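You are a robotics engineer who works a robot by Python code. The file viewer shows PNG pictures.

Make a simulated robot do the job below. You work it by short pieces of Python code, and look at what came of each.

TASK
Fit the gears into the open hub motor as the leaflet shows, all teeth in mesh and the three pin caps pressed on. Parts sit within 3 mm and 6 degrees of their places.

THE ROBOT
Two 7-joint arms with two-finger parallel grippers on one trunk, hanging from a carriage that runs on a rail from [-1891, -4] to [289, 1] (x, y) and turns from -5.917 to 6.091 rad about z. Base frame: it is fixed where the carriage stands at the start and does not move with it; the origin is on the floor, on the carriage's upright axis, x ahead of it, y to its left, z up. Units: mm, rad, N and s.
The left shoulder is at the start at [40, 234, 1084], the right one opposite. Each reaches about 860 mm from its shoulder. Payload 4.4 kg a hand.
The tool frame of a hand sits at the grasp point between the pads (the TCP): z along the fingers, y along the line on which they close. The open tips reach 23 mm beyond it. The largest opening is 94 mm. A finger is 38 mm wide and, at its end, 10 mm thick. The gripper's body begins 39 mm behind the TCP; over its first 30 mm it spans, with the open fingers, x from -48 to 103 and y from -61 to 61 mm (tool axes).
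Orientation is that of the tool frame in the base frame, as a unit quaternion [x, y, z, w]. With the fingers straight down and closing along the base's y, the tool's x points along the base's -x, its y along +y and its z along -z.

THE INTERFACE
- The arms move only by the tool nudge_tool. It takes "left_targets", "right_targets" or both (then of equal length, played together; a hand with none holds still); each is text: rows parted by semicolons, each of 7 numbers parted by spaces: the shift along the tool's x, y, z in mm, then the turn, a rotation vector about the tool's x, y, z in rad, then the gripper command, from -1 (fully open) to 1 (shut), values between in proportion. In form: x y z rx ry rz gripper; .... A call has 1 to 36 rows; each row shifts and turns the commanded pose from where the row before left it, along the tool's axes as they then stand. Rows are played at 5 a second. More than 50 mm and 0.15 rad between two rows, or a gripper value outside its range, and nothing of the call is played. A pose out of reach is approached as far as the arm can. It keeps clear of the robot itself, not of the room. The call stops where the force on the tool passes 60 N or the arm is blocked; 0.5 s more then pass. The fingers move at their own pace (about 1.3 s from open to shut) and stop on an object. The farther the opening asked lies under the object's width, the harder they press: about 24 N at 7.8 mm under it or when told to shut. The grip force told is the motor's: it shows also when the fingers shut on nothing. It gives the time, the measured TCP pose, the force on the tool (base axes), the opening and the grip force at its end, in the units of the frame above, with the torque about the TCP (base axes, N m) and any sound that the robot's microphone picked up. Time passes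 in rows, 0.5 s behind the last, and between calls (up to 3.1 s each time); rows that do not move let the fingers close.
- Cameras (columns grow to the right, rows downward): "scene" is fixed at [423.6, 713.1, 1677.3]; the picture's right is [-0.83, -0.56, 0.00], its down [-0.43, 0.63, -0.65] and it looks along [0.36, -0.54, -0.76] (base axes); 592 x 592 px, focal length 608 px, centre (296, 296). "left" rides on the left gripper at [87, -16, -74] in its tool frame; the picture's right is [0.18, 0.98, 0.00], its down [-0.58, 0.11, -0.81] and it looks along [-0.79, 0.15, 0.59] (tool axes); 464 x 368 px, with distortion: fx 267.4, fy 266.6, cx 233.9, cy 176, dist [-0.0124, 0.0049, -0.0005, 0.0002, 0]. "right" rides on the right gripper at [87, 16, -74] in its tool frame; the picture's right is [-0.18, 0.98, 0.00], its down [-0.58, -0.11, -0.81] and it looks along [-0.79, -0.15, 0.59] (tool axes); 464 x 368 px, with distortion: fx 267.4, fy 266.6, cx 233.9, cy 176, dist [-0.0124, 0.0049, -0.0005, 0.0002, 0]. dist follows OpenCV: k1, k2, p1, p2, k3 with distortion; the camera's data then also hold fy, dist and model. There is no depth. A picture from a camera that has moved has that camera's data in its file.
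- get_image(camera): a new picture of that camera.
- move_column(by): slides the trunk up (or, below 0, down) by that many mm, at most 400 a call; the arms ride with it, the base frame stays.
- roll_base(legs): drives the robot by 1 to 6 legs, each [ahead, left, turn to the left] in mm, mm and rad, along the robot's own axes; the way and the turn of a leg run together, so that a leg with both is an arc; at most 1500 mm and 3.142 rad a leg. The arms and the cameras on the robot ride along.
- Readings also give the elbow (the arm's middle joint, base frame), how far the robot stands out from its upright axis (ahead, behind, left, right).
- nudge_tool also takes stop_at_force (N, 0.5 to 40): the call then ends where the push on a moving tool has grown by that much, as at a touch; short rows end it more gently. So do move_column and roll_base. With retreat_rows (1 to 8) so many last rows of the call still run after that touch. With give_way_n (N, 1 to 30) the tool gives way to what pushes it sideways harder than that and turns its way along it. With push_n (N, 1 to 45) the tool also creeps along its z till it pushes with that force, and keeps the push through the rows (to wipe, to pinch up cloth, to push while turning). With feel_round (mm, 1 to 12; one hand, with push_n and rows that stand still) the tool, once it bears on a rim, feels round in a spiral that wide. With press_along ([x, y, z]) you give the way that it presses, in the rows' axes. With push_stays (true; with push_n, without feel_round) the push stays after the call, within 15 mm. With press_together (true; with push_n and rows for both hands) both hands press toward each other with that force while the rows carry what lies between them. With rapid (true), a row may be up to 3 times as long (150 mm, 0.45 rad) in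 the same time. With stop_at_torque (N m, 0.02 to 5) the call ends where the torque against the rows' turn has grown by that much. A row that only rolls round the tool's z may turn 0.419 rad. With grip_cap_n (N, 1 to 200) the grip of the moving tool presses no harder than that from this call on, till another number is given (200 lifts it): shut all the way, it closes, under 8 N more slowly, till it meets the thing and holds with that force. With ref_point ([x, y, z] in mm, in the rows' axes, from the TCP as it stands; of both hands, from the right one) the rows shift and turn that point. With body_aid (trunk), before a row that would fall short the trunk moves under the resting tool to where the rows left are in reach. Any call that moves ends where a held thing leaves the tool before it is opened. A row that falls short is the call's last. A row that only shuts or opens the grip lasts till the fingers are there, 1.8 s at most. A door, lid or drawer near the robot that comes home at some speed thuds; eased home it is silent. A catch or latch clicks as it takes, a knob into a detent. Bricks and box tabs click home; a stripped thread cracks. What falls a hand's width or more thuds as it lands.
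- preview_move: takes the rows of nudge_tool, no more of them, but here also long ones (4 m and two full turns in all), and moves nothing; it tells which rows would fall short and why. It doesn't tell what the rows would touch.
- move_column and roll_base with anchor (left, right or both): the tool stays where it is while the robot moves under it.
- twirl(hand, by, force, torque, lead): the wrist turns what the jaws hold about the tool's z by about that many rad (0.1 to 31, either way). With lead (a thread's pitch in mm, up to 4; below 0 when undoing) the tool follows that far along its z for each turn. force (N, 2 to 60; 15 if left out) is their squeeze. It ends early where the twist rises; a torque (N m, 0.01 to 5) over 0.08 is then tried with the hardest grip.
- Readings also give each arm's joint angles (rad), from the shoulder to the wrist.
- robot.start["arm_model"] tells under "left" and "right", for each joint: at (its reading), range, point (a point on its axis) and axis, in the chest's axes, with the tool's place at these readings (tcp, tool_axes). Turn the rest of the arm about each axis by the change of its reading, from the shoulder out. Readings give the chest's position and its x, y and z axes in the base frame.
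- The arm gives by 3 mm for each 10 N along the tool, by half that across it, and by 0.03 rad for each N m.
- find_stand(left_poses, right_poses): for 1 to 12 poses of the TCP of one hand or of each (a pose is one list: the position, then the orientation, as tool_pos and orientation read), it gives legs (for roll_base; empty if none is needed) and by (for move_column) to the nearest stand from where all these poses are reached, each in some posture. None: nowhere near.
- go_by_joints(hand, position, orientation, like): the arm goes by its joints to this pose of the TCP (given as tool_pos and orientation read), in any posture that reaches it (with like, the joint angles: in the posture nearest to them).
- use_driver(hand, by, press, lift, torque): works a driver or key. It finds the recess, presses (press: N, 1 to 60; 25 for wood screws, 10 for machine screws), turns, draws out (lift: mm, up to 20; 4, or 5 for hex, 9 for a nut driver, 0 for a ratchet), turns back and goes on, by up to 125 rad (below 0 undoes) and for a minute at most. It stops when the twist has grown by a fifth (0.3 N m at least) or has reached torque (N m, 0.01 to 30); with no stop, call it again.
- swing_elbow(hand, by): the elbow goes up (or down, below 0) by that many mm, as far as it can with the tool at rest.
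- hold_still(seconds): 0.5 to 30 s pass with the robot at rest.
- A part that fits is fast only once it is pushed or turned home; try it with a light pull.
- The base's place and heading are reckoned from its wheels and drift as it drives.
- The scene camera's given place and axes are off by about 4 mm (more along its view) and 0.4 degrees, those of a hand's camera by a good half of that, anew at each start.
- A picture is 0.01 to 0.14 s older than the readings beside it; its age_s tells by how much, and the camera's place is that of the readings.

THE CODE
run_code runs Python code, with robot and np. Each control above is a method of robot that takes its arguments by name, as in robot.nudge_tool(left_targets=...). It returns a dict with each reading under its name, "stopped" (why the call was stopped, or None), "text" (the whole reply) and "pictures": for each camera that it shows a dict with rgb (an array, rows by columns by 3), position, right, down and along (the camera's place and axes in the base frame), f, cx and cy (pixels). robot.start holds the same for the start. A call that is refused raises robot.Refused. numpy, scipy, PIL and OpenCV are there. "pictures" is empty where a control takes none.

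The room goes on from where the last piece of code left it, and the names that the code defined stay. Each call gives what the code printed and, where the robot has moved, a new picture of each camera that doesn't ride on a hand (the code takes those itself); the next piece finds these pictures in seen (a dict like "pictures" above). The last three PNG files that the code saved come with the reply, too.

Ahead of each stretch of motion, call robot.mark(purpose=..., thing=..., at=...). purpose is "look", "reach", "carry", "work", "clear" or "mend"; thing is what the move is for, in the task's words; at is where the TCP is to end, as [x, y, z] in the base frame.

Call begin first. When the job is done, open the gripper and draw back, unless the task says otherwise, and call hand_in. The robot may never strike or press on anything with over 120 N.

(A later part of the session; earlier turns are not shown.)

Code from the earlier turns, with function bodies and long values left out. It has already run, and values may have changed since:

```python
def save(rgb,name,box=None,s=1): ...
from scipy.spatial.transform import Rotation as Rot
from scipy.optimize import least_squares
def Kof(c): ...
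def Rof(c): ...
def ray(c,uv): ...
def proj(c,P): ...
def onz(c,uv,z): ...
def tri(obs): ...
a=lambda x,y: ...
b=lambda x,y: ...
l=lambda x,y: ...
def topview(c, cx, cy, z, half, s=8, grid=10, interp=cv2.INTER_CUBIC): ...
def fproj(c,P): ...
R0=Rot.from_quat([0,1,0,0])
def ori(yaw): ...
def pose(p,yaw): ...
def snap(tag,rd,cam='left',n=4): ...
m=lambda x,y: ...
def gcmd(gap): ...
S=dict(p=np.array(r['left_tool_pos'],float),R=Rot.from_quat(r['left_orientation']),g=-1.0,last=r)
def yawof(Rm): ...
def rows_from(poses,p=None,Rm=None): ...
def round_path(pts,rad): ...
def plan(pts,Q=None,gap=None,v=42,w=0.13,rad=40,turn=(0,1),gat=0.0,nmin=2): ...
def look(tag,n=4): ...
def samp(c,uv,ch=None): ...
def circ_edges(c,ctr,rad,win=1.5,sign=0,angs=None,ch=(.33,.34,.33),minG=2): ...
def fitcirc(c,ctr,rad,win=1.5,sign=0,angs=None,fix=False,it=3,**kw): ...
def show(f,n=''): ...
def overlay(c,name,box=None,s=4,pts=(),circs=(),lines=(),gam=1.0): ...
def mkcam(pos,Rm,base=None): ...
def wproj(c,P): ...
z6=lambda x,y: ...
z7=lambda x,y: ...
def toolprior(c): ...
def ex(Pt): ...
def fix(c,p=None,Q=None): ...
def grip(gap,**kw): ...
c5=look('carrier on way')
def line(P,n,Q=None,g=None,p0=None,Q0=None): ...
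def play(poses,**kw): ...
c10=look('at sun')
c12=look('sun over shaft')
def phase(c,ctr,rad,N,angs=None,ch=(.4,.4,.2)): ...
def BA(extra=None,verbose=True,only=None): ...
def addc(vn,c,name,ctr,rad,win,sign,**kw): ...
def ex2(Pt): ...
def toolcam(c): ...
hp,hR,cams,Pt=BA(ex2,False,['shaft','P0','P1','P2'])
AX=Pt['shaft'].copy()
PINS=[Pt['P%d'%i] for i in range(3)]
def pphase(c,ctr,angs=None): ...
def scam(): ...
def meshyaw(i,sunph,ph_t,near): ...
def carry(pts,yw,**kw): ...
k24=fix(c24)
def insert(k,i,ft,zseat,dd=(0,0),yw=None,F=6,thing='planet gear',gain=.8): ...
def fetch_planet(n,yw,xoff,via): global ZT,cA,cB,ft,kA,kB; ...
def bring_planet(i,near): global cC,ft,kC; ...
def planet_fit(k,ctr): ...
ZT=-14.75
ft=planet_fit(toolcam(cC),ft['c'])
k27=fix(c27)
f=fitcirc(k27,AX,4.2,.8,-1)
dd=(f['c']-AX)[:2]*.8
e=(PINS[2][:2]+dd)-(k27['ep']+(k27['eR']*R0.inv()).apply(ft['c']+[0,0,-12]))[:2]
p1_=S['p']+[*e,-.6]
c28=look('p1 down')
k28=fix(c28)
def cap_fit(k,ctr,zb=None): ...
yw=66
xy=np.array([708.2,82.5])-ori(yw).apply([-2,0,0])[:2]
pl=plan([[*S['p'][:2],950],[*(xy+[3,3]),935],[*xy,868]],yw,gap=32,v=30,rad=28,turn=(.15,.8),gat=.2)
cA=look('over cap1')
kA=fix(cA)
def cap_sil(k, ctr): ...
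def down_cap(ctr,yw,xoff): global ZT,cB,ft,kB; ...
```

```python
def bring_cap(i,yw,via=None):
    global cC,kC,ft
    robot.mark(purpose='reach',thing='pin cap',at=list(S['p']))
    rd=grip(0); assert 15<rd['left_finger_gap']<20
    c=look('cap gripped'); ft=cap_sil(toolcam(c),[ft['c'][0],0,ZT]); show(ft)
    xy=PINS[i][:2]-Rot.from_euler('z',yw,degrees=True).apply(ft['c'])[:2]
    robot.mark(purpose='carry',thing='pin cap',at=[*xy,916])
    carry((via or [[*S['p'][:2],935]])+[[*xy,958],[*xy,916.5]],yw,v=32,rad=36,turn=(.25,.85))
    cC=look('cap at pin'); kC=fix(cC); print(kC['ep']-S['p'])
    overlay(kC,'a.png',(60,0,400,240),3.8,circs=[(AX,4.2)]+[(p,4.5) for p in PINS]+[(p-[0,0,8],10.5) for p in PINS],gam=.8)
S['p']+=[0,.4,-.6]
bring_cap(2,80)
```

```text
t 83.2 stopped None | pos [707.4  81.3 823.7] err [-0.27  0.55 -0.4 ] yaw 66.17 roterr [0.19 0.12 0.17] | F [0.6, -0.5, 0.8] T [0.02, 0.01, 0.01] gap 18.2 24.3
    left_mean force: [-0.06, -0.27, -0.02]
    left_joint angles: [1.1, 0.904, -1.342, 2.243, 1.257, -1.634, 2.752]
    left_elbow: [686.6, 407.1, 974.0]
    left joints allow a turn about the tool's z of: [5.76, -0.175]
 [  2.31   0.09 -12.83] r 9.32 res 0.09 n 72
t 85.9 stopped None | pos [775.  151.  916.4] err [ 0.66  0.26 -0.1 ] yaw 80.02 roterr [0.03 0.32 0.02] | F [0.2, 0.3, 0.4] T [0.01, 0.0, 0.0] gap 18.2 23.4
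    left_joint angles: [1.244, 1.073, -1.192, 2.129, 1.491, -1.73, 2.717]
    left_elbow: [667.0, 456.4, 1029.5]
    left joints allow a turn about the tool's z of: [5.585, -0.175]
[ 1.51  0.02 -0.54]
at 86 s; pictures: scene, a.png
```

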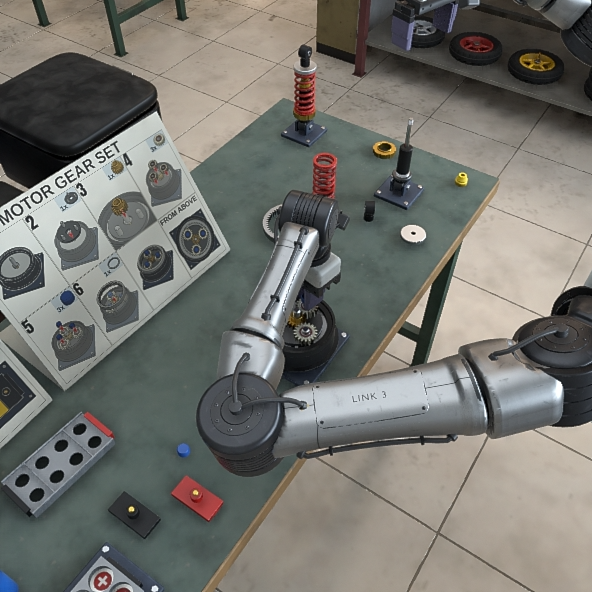

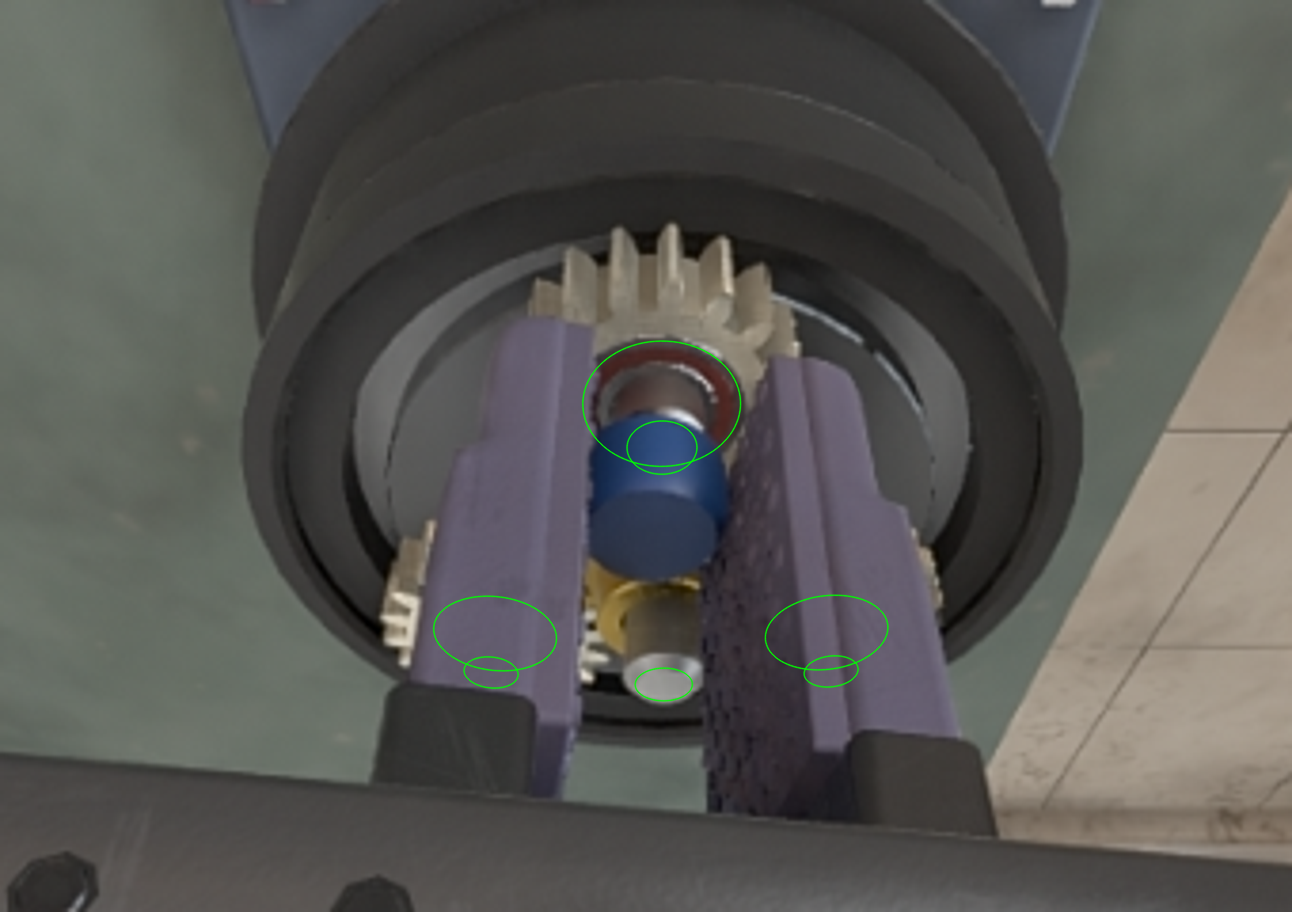

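```python
def set_cap(i,dd):
    e=(PINS[i][:2]+dd)-(kC['ep']+(kC['eR']*R0.inv()).apply(ft['c']+[0,0,-11]))[:2]; print('offset',e); assert np.linalg.norm(e)<3
    p1_=S['p']+[*(.85*e),-3]; p2_=np.r_[p1_[:2],899]
    robot.mark(purpose='work',thing='pin cap',at=[*p1_[:2],903.5])
    return play(line(p1_,2)+line(p2_,9,p0=p1_),stop_at_force=10)
f=fitcirc(kC,AX,4.2,.8,-1); show(f); dd=(f['c']-AX)[:2]*.5
set_cap(2,dd)
cD=look('cap on'); kD=fix(cD); print(kD['ep'])
overlay(kD,'a.png',(150,50,320,220),6,circs=[(AX,4.2)],gam=.8)
```

```text
[773.99 186.83 901.48] r 4.37 res 0.08 n 69
offset [-1.51  0.26]
t 88.6 stopped stopped in row 11 (left hand): the force on the tool changed by as much as was asked; the commanded pose now lies on the row's line, as far along as the tool got | pos [774.7 150.1 903.2] err [ 1.65 -0.86  4.2 ] yaw 80.02 roterr [-0.15  0.18  0.02] | F [-0.7, -0.8, -0.8] T [-0.02, -0.06, 0.01] gap 18.2 23.6
    left_joint angles: [1.218, 1.079, -1.199, 2.135, 1.464, -1.707, 2.716]
    left_elbow: [663.9, 458.4, 1023.2]
    left joints allow a turn about the tool's z of: [5.585, -0.175]
    heard: snap
    stopped in row 11 (left hand): the force on the tool changed by as much as was asked; the commanded pose now lies on the row's line, as far along as the tool got
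    cmd now [773.05 150.96 903.2 ]
[774.51 150.58 903.42]
at 89 s; pictures: scene, a.png
```

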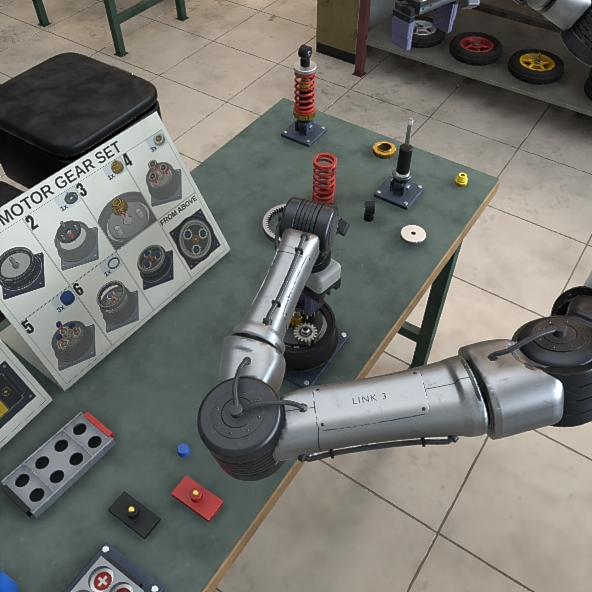

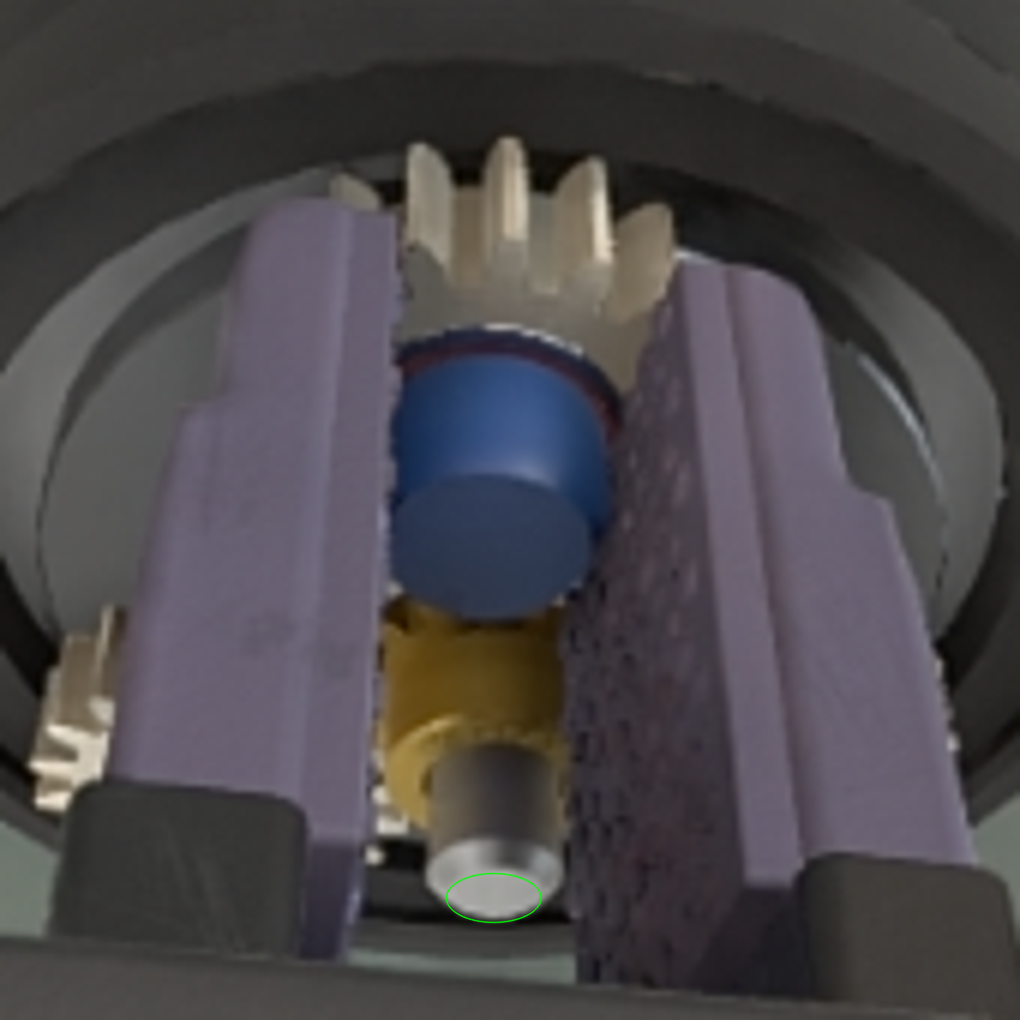

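```python
def tug(d=1.8):
    robot.mark(purpose='work',thing='pin cap',at=list(S['p']+[0,0,d]))
    P=S['p']+[0,0,d]
    return play(line(P,3)+line(P,3,p0=P))
rd=tug()
cE=look('cap tug'); kE=fix(cE); print(kE['ep'])
save(np.hstack([overlay(cD,None,(150,50,320,220),4,gam=.8),overlay(cE,None,(150,50,320,220),4,gam=.8)]),'a.png')
```

```text
t 89.9 stopped None | pos [772.1 152.7 905.3] err [-0.95  1.74  0.3 ] yaw 79.86 roterr [-0.06  0.25 -0.14] | F [0.7, 1.2, -4.3] T [-0.04, -0.01, -0.02] gap 18.2 23.6
    left_mean force: [0.39, 0.52, -4.31]
    left_joint angles: [1.22, 1.079, -1.197, 2.135, 1.468, -1.709, 2.714]
    left_elbow: [663.8, 458.5, 1025.3]
    left joints allow a turn about the tool's z of: [5.585, -0.175]
[773.11 151.54 905.14]
at 90 s; pictures: scene, a.png
```

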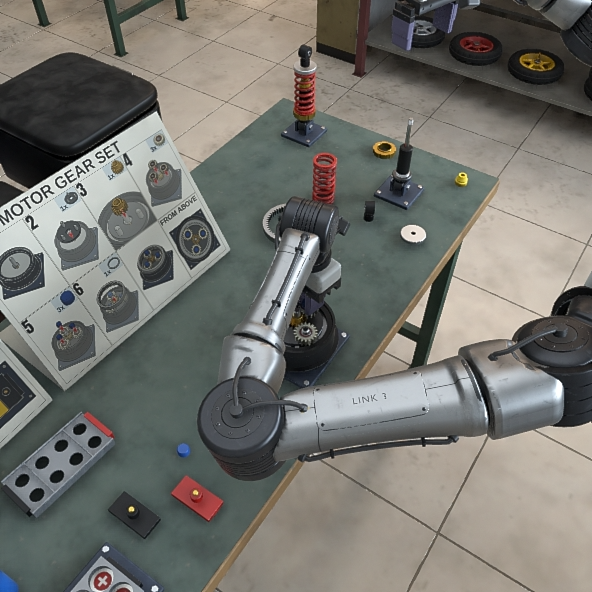

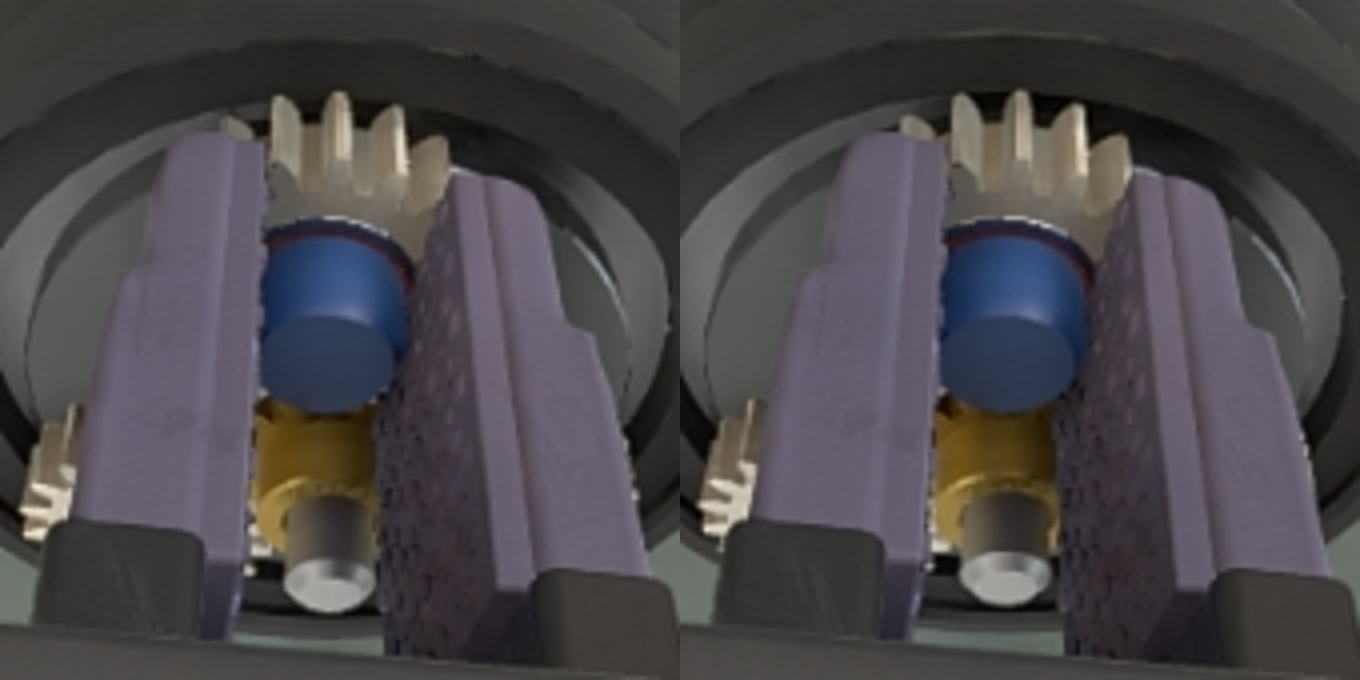

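```python
def next_cap(ctr,yw,xoff,via):
    global cA,kA
    robot.mark(purpose='clear',thing='pin cap',at=[*S['p'][:2],940])
    grip(25)
    xy=ctr-ori(yw).apply([xoff,0,0])[:2]
    robot.mark(purpose='reach',thing='pin cap',at=[*xy,862])
    play(plan([[*S['p'][:2],962],[*(xy+via),940],[*xy,862]],yw,gap=28,v=36,rad=28,turn=(.15,.95),gat=.2))
    cA=look('over cap'); kA=fix(cA); print(kA['ep']-S['p'])
    down_cap(ctr,yw,xoff)
robot.mark(purpose='work',thing='pin cap',at=[*S['p'][:2],903])
play(line([*S['p'][:2],902.4],3))
next_cap(np.array([815.3,316.6]),5,2,np.array([-4,-14]))
```

```text
t 90.7 stopped None | pos [773.7 151.1 903.7] err [0.65 0.14 1.3 ] yaw 79.86 roterr [ 0.03  0.32 -0.14] | F [-1.2, -1.0, -2.0] T [0.06, -0.02, 0.07] gap 18.2 24.0
    left_joint angles: [1.218, 1.079, -1.199, 2.135, 1.464, -1.709, 2.716]
    left_elbow: [662.6, 455.4, 1025.2]
    left joints allow a turn about the tool's z of: [5.585, -0.175]
t 91.4 stopped None | pos [773.7 151.1 903.7] err [0.65 0.14 1.3 ] yaw 80.02 roterr [0.01 0.16 0.02] | F [-0.1, 0.6, 0.7] T [0.01, -0.01, -0.01] gap 25.4 0.2
    left_mean force: [-0.31, -0.03, -0.3]
    left_joint angles: [1.218, 1.079, -1.199, 2.135, 1.464, -1.709, 2.716]
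    left_elbow: [662.6, 455.4, 1025.2]
    left joints allow a turn about the tool's z of: [5.585, -0.175]
t 94.7 stopped None | pos [816.6 316.9 862.4] err [-0.69  0.13  0.4 ] yaw 4.93 roterr [ 0.1   0.23 -0.07] | F [0.5, 0.6, -0.9] T [0.01, -0.01, -0.03] gap 28.1 0.1
    left_joint angles: [1.061, 1.398, -1.173, 1.937, 1.456, -1.506, 0.915]
    left_elbow: [574.2, 533.9, 1047.3]
    left joints allow a turn about the tool's z of: [3.84, -2.094]
[-0.06 -0.49 -0.17]
 [814.04 316.91 810.7 ] r 9.08 res 0.05 n 72
t 97.2 stopped None | pos [814.7 318.9 826.1] err [-1.34  1.81  1.4 ] yaw 5.04 roterr [0.11 0.12 0.04] | F [-0.1, 0.5, -0.1] T [-0.01, -0.01, -0.02] gap 28.1 0.1
    left_joint angles: [1.0, 1.389, -1.204, 1.918, 1.412, -1.422, 0.915]
    left_elbow: [574.8, 530.7, 1039.0]
    left joints allow a turn about the tool's z of: [3.84, -2.094]
[815.38 318.4  825.82]
 [ -1.95  -1.49 -14.65] r 9.10 res 0.06 n 72
at 97 s; pictures: scene, a.png
```

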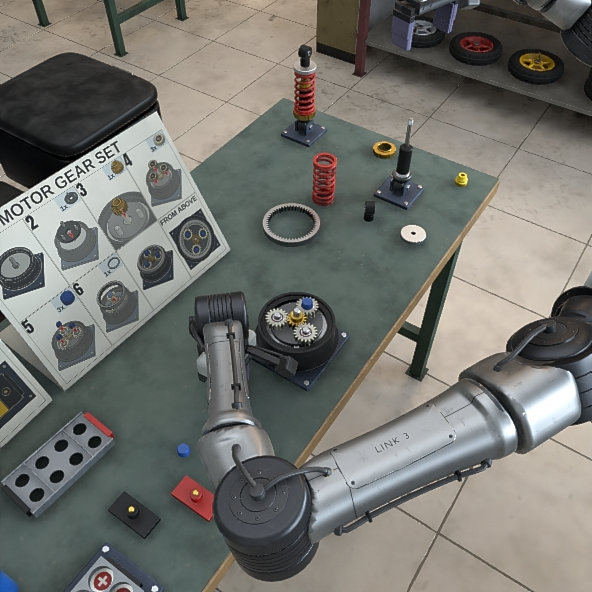

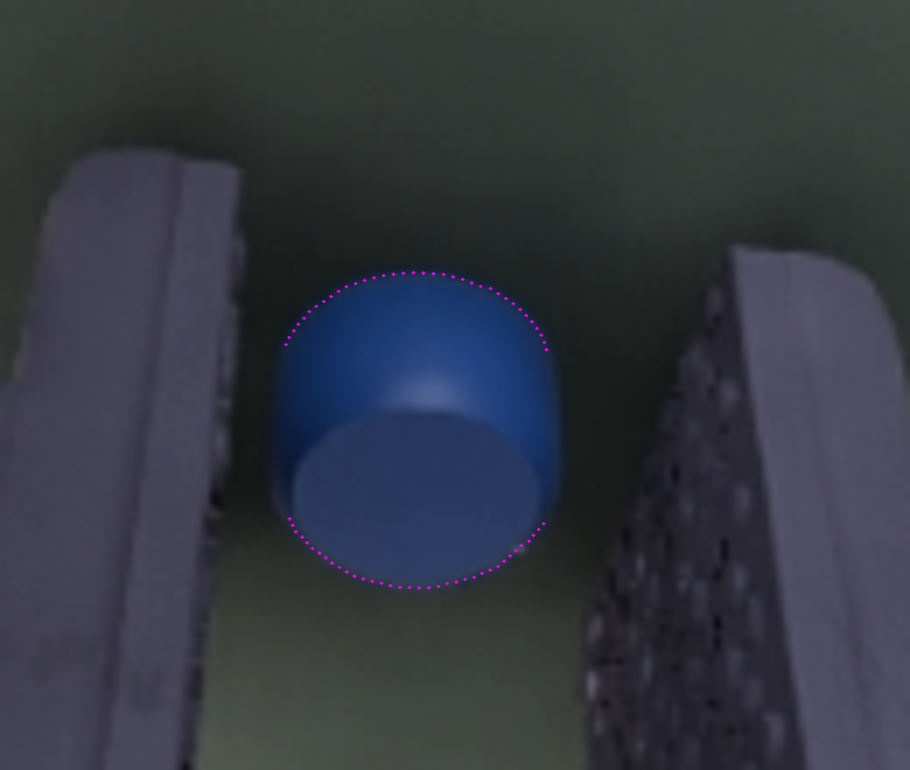

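```python
S['p']+=[-.3,.4,.6]
P=S['p']+[0,-1.2,-1.5]
robot.mark(purpose='reach',thing='pin cap',at=list(P))
play(line(P,1)+line(P,1,p0=P,g=1.0))
c=look('cap2 gripped'); k=fix(c); print(k['ep']); ZT=810.7-(k['ep'][2]+824.3)/2
def bring_cap2(i,yw,via=None):
    global cC,kC,ft
    assert 15<S['last']['left_finger_gap']<20 and S['last']['left_finger_force']>15
    c=look('cap gripped'); ft=cap_sil(toolcam(c),[ft['c'][0],0,ZT]); show(ft)
    xy=PINS[i][:2]-Rot.from_euler('z',yw,degrees=True).apply(ft['c'])[:2]
    robot.mark(purpose='carry',thing='pin cap',at=[*xy,916.5])
    carry((via or [[*S['p'][:2],935]])+[[*xy,960],[*xy,916.5]],yw,v=32,rad=36,turn=(.25,.85))
    cC=look('cap at pin'); kC=fix(cC); print(kC['ep']-S['p'])
    overlay(kC,'a.png',(60,0,400,240),3.8,circs=[(AX,4.2)]+[(p,4.5) for p in PINS]+[(p-[0,0,8],10.5) for p in PINS],gam=.8)
bring_cap2(0,22)
```

```text
t 98.1 stopped None | pos [817.6 318.  824. ] err [1.86 1.71 0.2 ] yaw 5.04 roterr [0.11 0.12 0.04] | F [-0.1, 0.0, 0.0] T [-0.03, 0.03, 0.01] gap 18.2 24.3
    left_joint angles: [0.997, 1.386, -1.204, 1.915, 1.408, -1.421, 0.915]
    left_elbow: [574.3, 531.5, 1041.9]
    left joints allow a turn about the tool's z of: [3.84, -2.094]
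[817.56 317.89 824.1 ]
 [ -1.6    0.12 -13.5 ] r 9.28 res 0.09 n 72
t 100.9 stopped None | pos [804.2 203.7 916.3] err [-0.24  0.52 -0.2 ] yaw 22.01 roterr [0.11 0.02 0.01] | F [-0.9, 0.0, 0.7] T [0.02, -0.01, -0.01] gap 18.0 24.0
    left_joint angles: [1.216, 1.178, -1.161, 2.046, 1.489, -1.705, 1.522]
    left_elbow: [640.2, 485.5, 1037.6]
    left joints allow a turn about the tool's z of: [4.538, -1.396]
[-0.44  0.26  0.17]
at 101 s; pictures: scene, a.png
```

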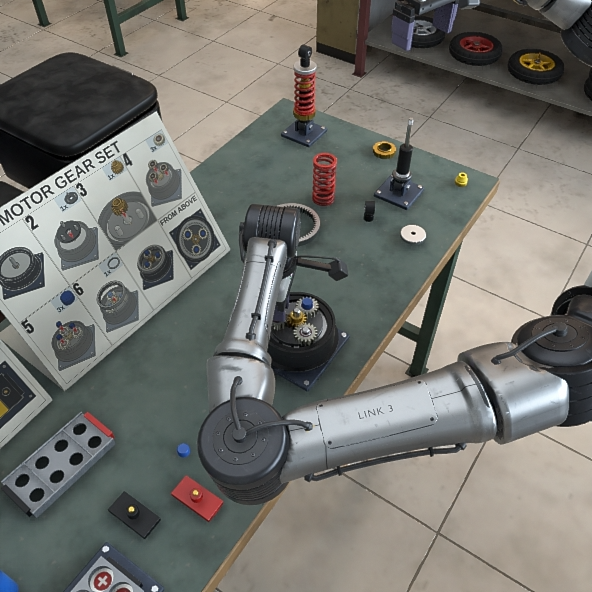

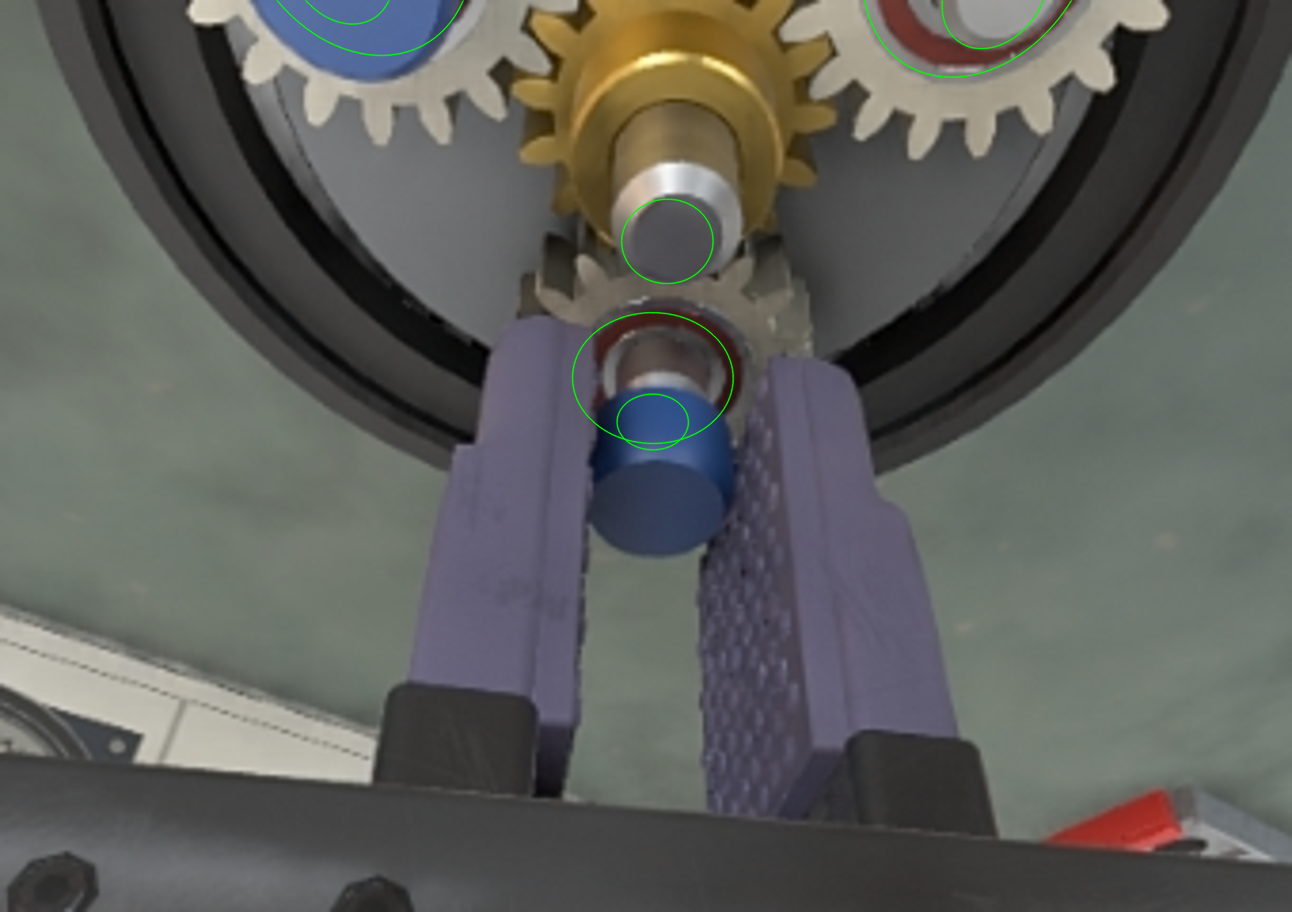

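```python
def pin_by_ring(k,i,guess=(0,0)):
    az=np.degrees(np.arctan2(*(k['position']-PINS[i])[[1,0]]))
    f=fitcirc(k,PINS[i]+[*guess,-8],10.45,1.3,-1,angs=np.arange(az-50,az+51,2),fix=True,ch=(1,-1.3,.3)); show(f,'ring'); return f
f=fitcirc(kC,AX+[-.5,.6,0],4.2,.8,1); show(f); print(f['c']-AX)
fr=pin_by_ring(kC,0,(-1,1.2)); dd=(fr['c']-PINS[0])[:2]; print(dd)
overlay(kC,'b.png',(190,60,280,160),8,pts=[fr['uv']],gam=.8)
assert fr['n']>30 and np.linalg.norm(dd-[-1.2,1.1])<1.2
rd=set_cap(0,dd)
cD=look('cap on'); kD=fix(cD); print(kD['ep'])
if 'snap' in rd['text']:
    tug(1.4); cE=look('cap tug')
    save(np.hstack([overlay(cD,None,(150,20,320,190),4,gam=.8),overlay(cE,None,(150,20,320,190),4,gam=.8)]),'a.png')
else: overlay(cD,'a.png',(150,20,320,190),4,gam=.8)
```

```text
[773.54 186.95 901.48] r 4.44 res 0.13 n 71
[-0.63  0.69  0.  ]
ring [801.6  203.49 879.49] r 10.45 res 0.09 n 51
[-1.31  0.8 ]
offset [-0.86  0.5 ]
t 103.6 stopped stopped in row 11 (left hand): the force on the tool changed by as much as was asked; the commanded pose now lies on the row's line, as far along as the tool got | pos [802.5 204.2 904.1] err [-1.21  0.59  5.1 ] yaw 22.01 roterr [0.09 0.13 0.01] | F [0.5, -0.3, -1.7] T [-0.05, -0.01, 0.02] gap 18.0 24.0
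    left_joint angles: [1.194, 1.18, -1.168, 2.047, 1.47, -1.682, 1.518]
    left_elbow: [639.9, 486.3, 1034.1]
    left joints allow a turn about the tool's z of: [4.538, -1.396]
    heard: snap
    stopped in row 11 (left hand): the force on the tool changed by as much as was asked; the commanded pose now lies on the row's line, as far along as the tool got
    cmd now [803.71 203.61 904.1 ]
[803.07 204.   904.85]
t 104.8 stopped None | pos [802.4 203.4 905.9] err [-1.31 -0.21  0.4 ] yaw 22.15 roterr [0.11 0.02 0.15] | F [0.3, -0.8, -3.9] T [-0.03, -0.07, -0.02] gap 18.0 24.1
    left_mean force: [-0.17, -0.29, -3.82]
    left_joint angles: [1.196, 1.18, -1.166, 2.049, 1.468, -1.684, 1.52]
    left_elbow: [640.9, 485.6, 1035.8]
    left joints allow a turn about the tool's z of: [4.538, -1.396]
at 105 s; pictures: scene, b.png, a.png
```

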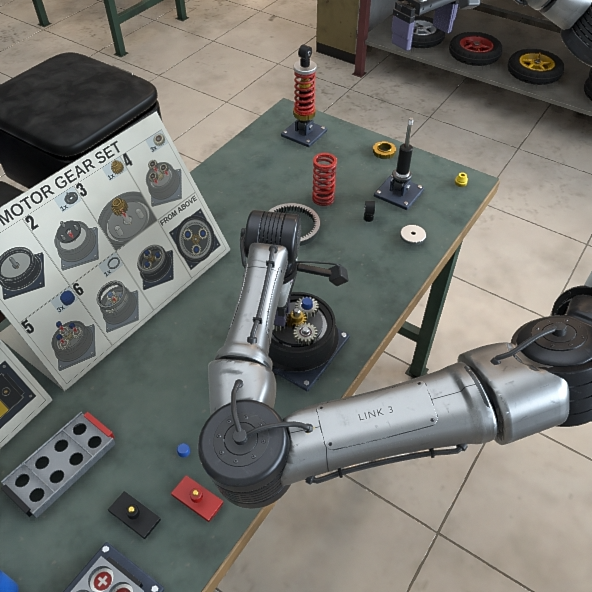

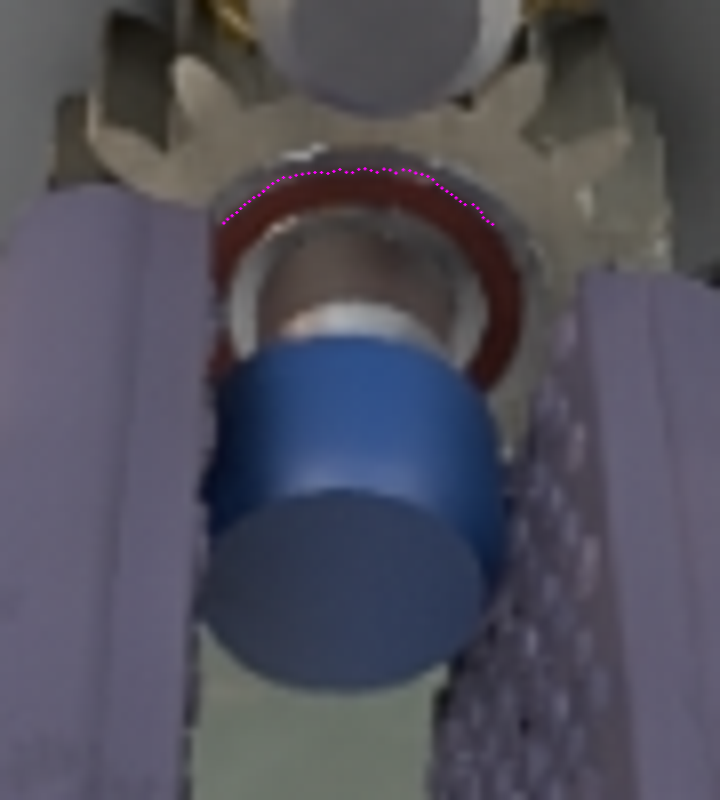

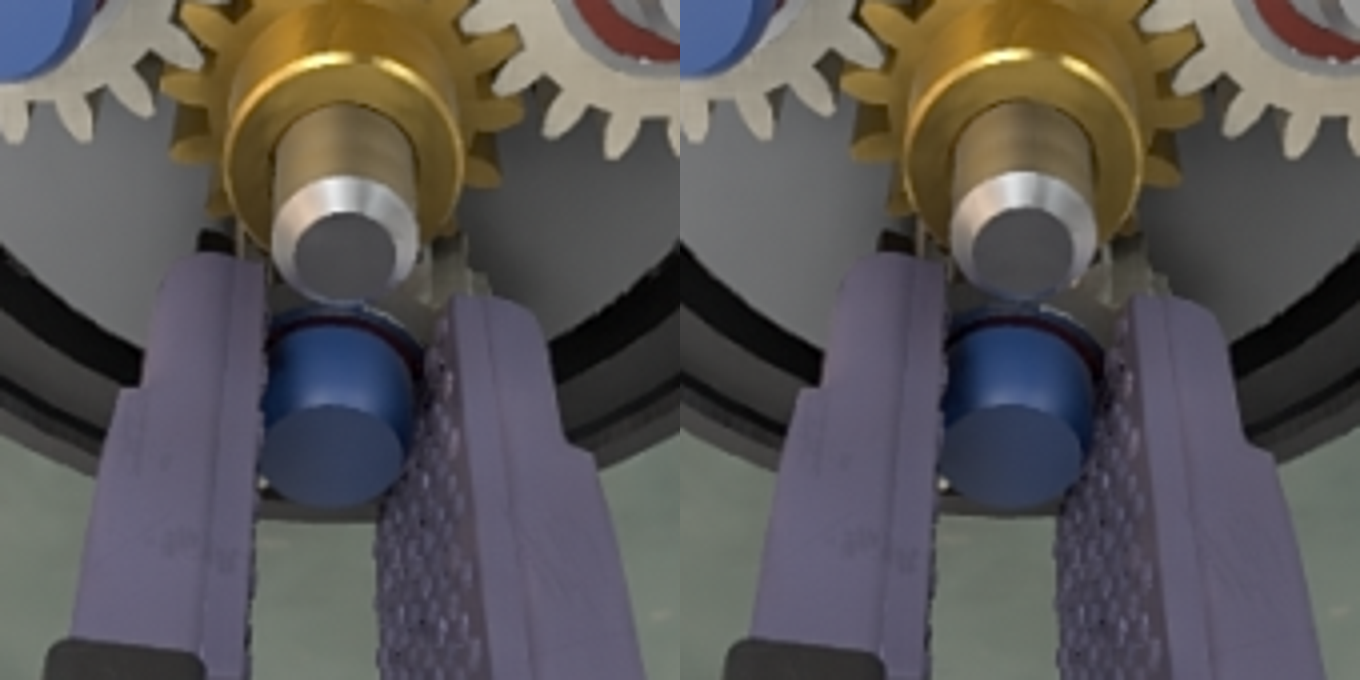

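```python
f=cap_sil(cams['c12'],[805.6,454.1,810.7]); show(f)
robot.mark(purpose='work',thing='pin cap',at=[*S['p'][:2],903.5])
play(line([*S['p'][:2],903.0],3))
next_cap(f['c'][:2],-15,-2,np.array([0,-30]))
```

```text
[805.54 453.69 810.7 ] r 9.06 res 0.08 n 72
t 105.7 stopped None | pos [802.5 203.4 905.4] err [-1.21 -0.21  2.4 ] yaw 22.01 roterr [-0.02  0.11  0.01] | F [-2.8, 1.1, -0.7] T [-0.1, 0.03, -0.05] gap 18.0 24.4
    left_joint angles: [1.192, 1.18, -1.166, 2.046, 1.47, -1.682, 1.518]
    left_elbow: [640.2, 483.6, 1036.6]
    left joints allow a turn about the tool's z of: [4.538, -1.396]
t 106.6 stopped None | pos [805.2 203.4 905.2] err [ 1.49 -0.21  2.2 ] yaw 22.01 roterr [0.   0.   0.01] | F [0.8, 0.6, 0.1] T [0.02, 0.0, 0.03] gap 25.1 0.0
    left_mean force: [-0.74, 0.99, -0.21]
    left_joint angles: [1.194, 1.176, -1.168, 2.046, 1.468, -1.682, 1.52]
    left_elbow: [640.2, 483.6, 1036.6]
    left joints allow a turn about the tool's z of: [4.538, -1.396]
t 109.5 stopped None | pos [803.4 453.9 863.8] err [-0.21 -0.3   1.8 ] yaw -14.93 roterr [-0.21  0.14  0.07] | F [0.1, 0.2, -0.3] T [0.0, 0.03, -0.01] gap 28.2 0.0
    left_joint angles: [1.007, 1.639, -1.208, 1.787, 1.567, -1.368, 0.197]
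    left_elbow: [505.0, 568.4, 1093.1]
    left joints allow a turn about the tool's z of: [3.142, -2.793]
[ 0.66 -0.28  2.09]
 [805.22 454.3  810.7 ] r 9.10 res 0.04 n 72
t 112.2 stopped None | pos [802.4 455.9 826.6] err [-0.88  1.08  1.9 ] yaw -14.93 roterr [-0.21  0.14  0.07] | F [0.3, 0.1, -0.3] T [0.01, 0.03, -0.01] gap 28.2 0.0
    left_joint angles: [0.953, 1.616, -1.253, 1.768, 1.541, -1.272, 0.202]
    left_elbow: [509.6, 567.5, 1090.4]
    left joints allow a turn about the tool's z of: [3.142, -2.793]
[803.23 455.14 826.4 ]
 [  1.45   0.44 -15.03] r 9.11 res 0.03 n 72
at 112 s; pictures: scene, a.png
```

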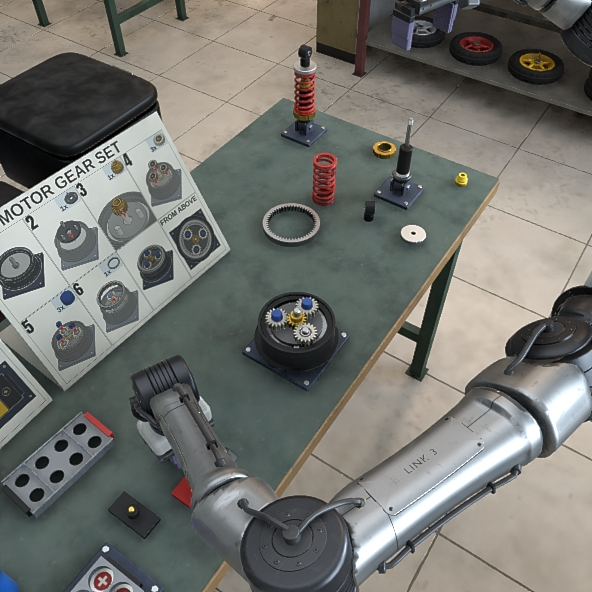

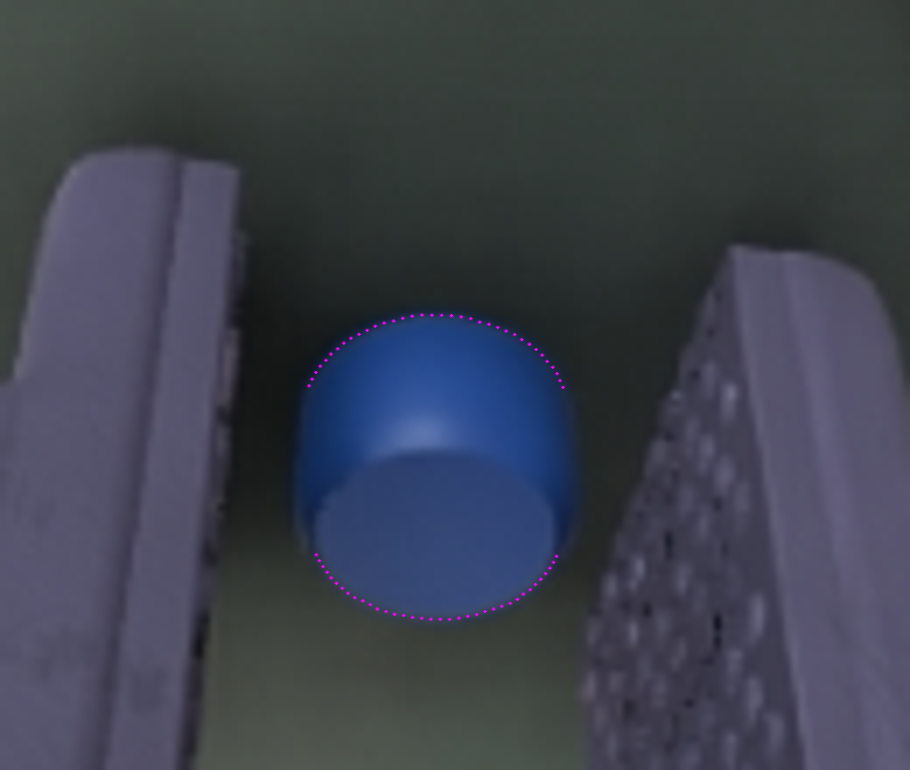

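```python
S['p']+=[0,0,1.6]
P=S['p']+[0,0,-2.0]
robot.mark(purpose='reach',thing='pin cap',at=list(P))
play(line(P,1)+line(P,1,p0=P,g=1.0))
c=look('cap3 gripped'); k=fix(c); print(k['ep']); ZT=810.7-(k['ep'][2]+824.4)/2
bring_cap2(1,-26,via=[[*S['p'][:2],890],[758,270,972]])
fr=pin_by_ring(kC,1); dd=(fr['c']-PINS[1])[:2]; print(dd)
f=fitcirc(kC,AX,4.2,.9,-1); show(f); print(f['c']-AX)
```

```text
t 113.0 stopped None | pos [803.5 454.6 824.9] err [ 0.22 -0.22  0.6 ] yaw -14.93 roterr [-0.21  0.14  0.07] | F [-0.7, 0.7, -0.6] T [-0.02, -0.01, -0.04] gap 18.0 23.9
    left_joint angles: [0.949, 1.614, -1.255, 1.765, 1.539, -1.267, 0.202]
    left_elbow: [510.7, 564.0, 1082.9]
    left joints allow a turn about the tool's z of: [3.142, -2.793]
[803.39 454.11 824.51]
 [  2.48   0.08 -13.75] r 9.34 res 0.13 n 72
t 116.7 stopped None | pos [742.9 203.4 915.6] err [-0.6   0.06 -0.9 ] yaw -26.01 roterr [-0.06  0.25 -0.02] | F [-0.5, 0.2, 0.4] T [0.03, 0.01, -0.02] gap 18.0 23.9
    left_joint angles: [1.176, 1.258, -1.143, 2.255, 1.515, -1.686, 0.817]
    left_elbow: [619.2, 503.7, 1045.5]
    left joints allow a turn about the tool's z of: [3.665, -2.094]
[-0.25  0.13 -1.02]
ring [746.03 202.05 879.48] r 10.45 res 0.09 n 51
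[ 0.27 -0.27]
 [774.61 185.88 901.48] r 4.23 res 0.14 n 67
[ 0.44 -0.38  0.  ]
at 117 s; pictures: scene, a.png
```

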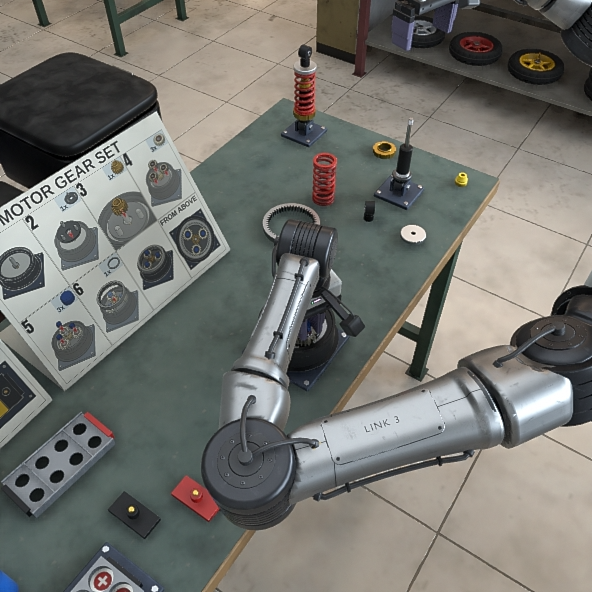

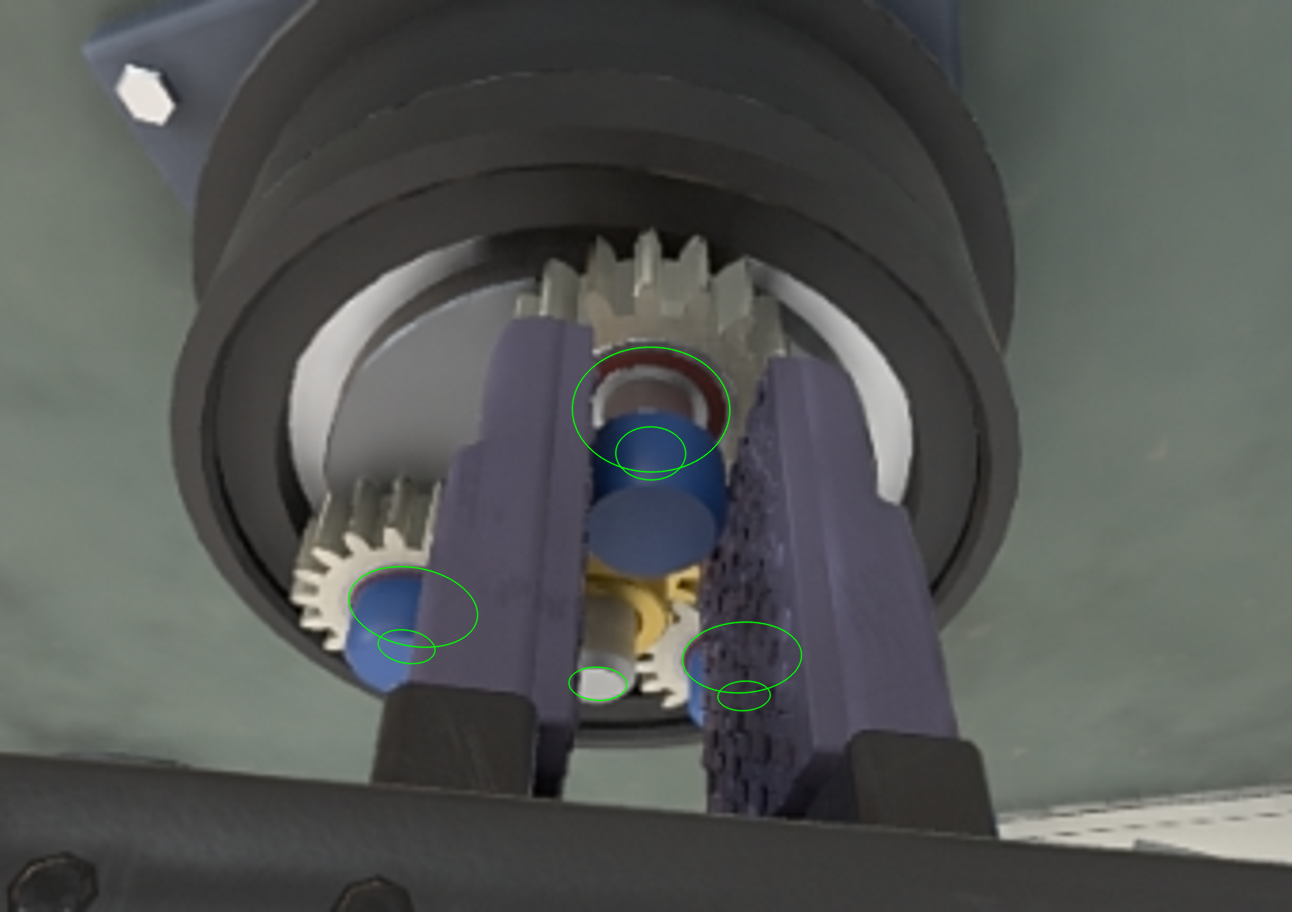

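```python
rd=set_cap(1,dd)
cD=look('cap on'); kD=fix(cD); print(kD['ep'])
if 'snap' in rd['text']:
    tug(1.3); cE=look('cap tug')
    save(np.hstack([overlay(cD,None,(150,50,320,220),4,gam=.8),overlay(cE,None,(150,50,320,220),4,gam=.8)]),'a.png')
else: overlay(cD,'a.png',(150,50,320,220),4,gam=.8)
ks=dict(cams['sc']); 
fr=fitcirc(ks,[955.2,-63,811.7],59,2.5,-1); show(fr,'ring scene')
fr2=fitcirc(cams['cR0'],[955.2,-63,811.7],59,2.5,-1); show(fr2,'ring right')
save(np.hstack([topview(ks,*fr['c'],66,5),topview(fix(c5),*fr['c'],66,5)]),'b.png')
for k in (ks,cams['cR0']):
    print([(N,np.round(phase(k,fr['c'] if k is ks else fr2['c'],[50,51,52],N),2).tolist()) for N in (49,50,51,52,53)])
```

```text
offset [ 0.62 -0.38]
t 119.3 stopped stopped in row 10 (left hand): the force on the tool changed by as much as was asked; the commanded pose now lies on the row's line, as far along as the tool got | pos [742.9 203.4 905.1] err [-1.13  0.38  6.1 ] yaw -25.90 roterr [0.21 0.42 0.1 ] | F [-1.9, 1.5, -2.3] T [0.07, -0.05, 0.01] gap 18.0 23.9
    left_joint angles: [1.154, 1.253, -1.152, 2.251, 1.489, -1.67, 0.815]
    left_elbow: [620.6, 503.3, 1036.1]
    left joints allow a turn about the tool's z of: [3.665, -2.094]
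    heard: snap
    stopped in row 10 (left hand): the force on the tool changed by as much as was asked; the commanded pose now lies on the row's line, as far along as the tool got
    cmd now [744.03 203.02 905.1 ]
[742.69 203.1  904.84]
t 120.5 stopped None | pos [743.4 204.2 906. ] err [-0.63  1.18 -0.4 ] yaw -26.02 roterr [ 0.19  0.31 -0.02] | F [-1.8, 0.1, -2.9] T [0.0, -0.07, 0.02] gap 18.0 24.2
    left_mean force: [-1.23, -0.05, -2.57]
    left_joint angles: [1.155, 1.257, -1.15, 2.251, 1.492, -1.672, 0.813]
    left_elbow: [615.1, 502.9, 1037.0]
    left joints allow a turn about the tool's z of: [3.665, -2.094]
ring scene [957.3  -65.64 811.7 ] r 60.37 res 0.17 n 72
ring right [959.69 -63.88 811.7 ] r 60.58 res 0.23 n 72
[(49, [1.33, 4.14]), (50, [6.32, 1.63]), (51, [0.04, 16.39]), (52, [6.81, 2.79]), (53, [3.98, 1.29])]
[(49, [6.65, 3.27]), (50, [3.2, 1.13]), (51, [6.88, 12.76]), (52, [3.64, 2.22]), (53, [6.52, 1.99])]
at 121 s; pictures: scene, a.png, b.png
```

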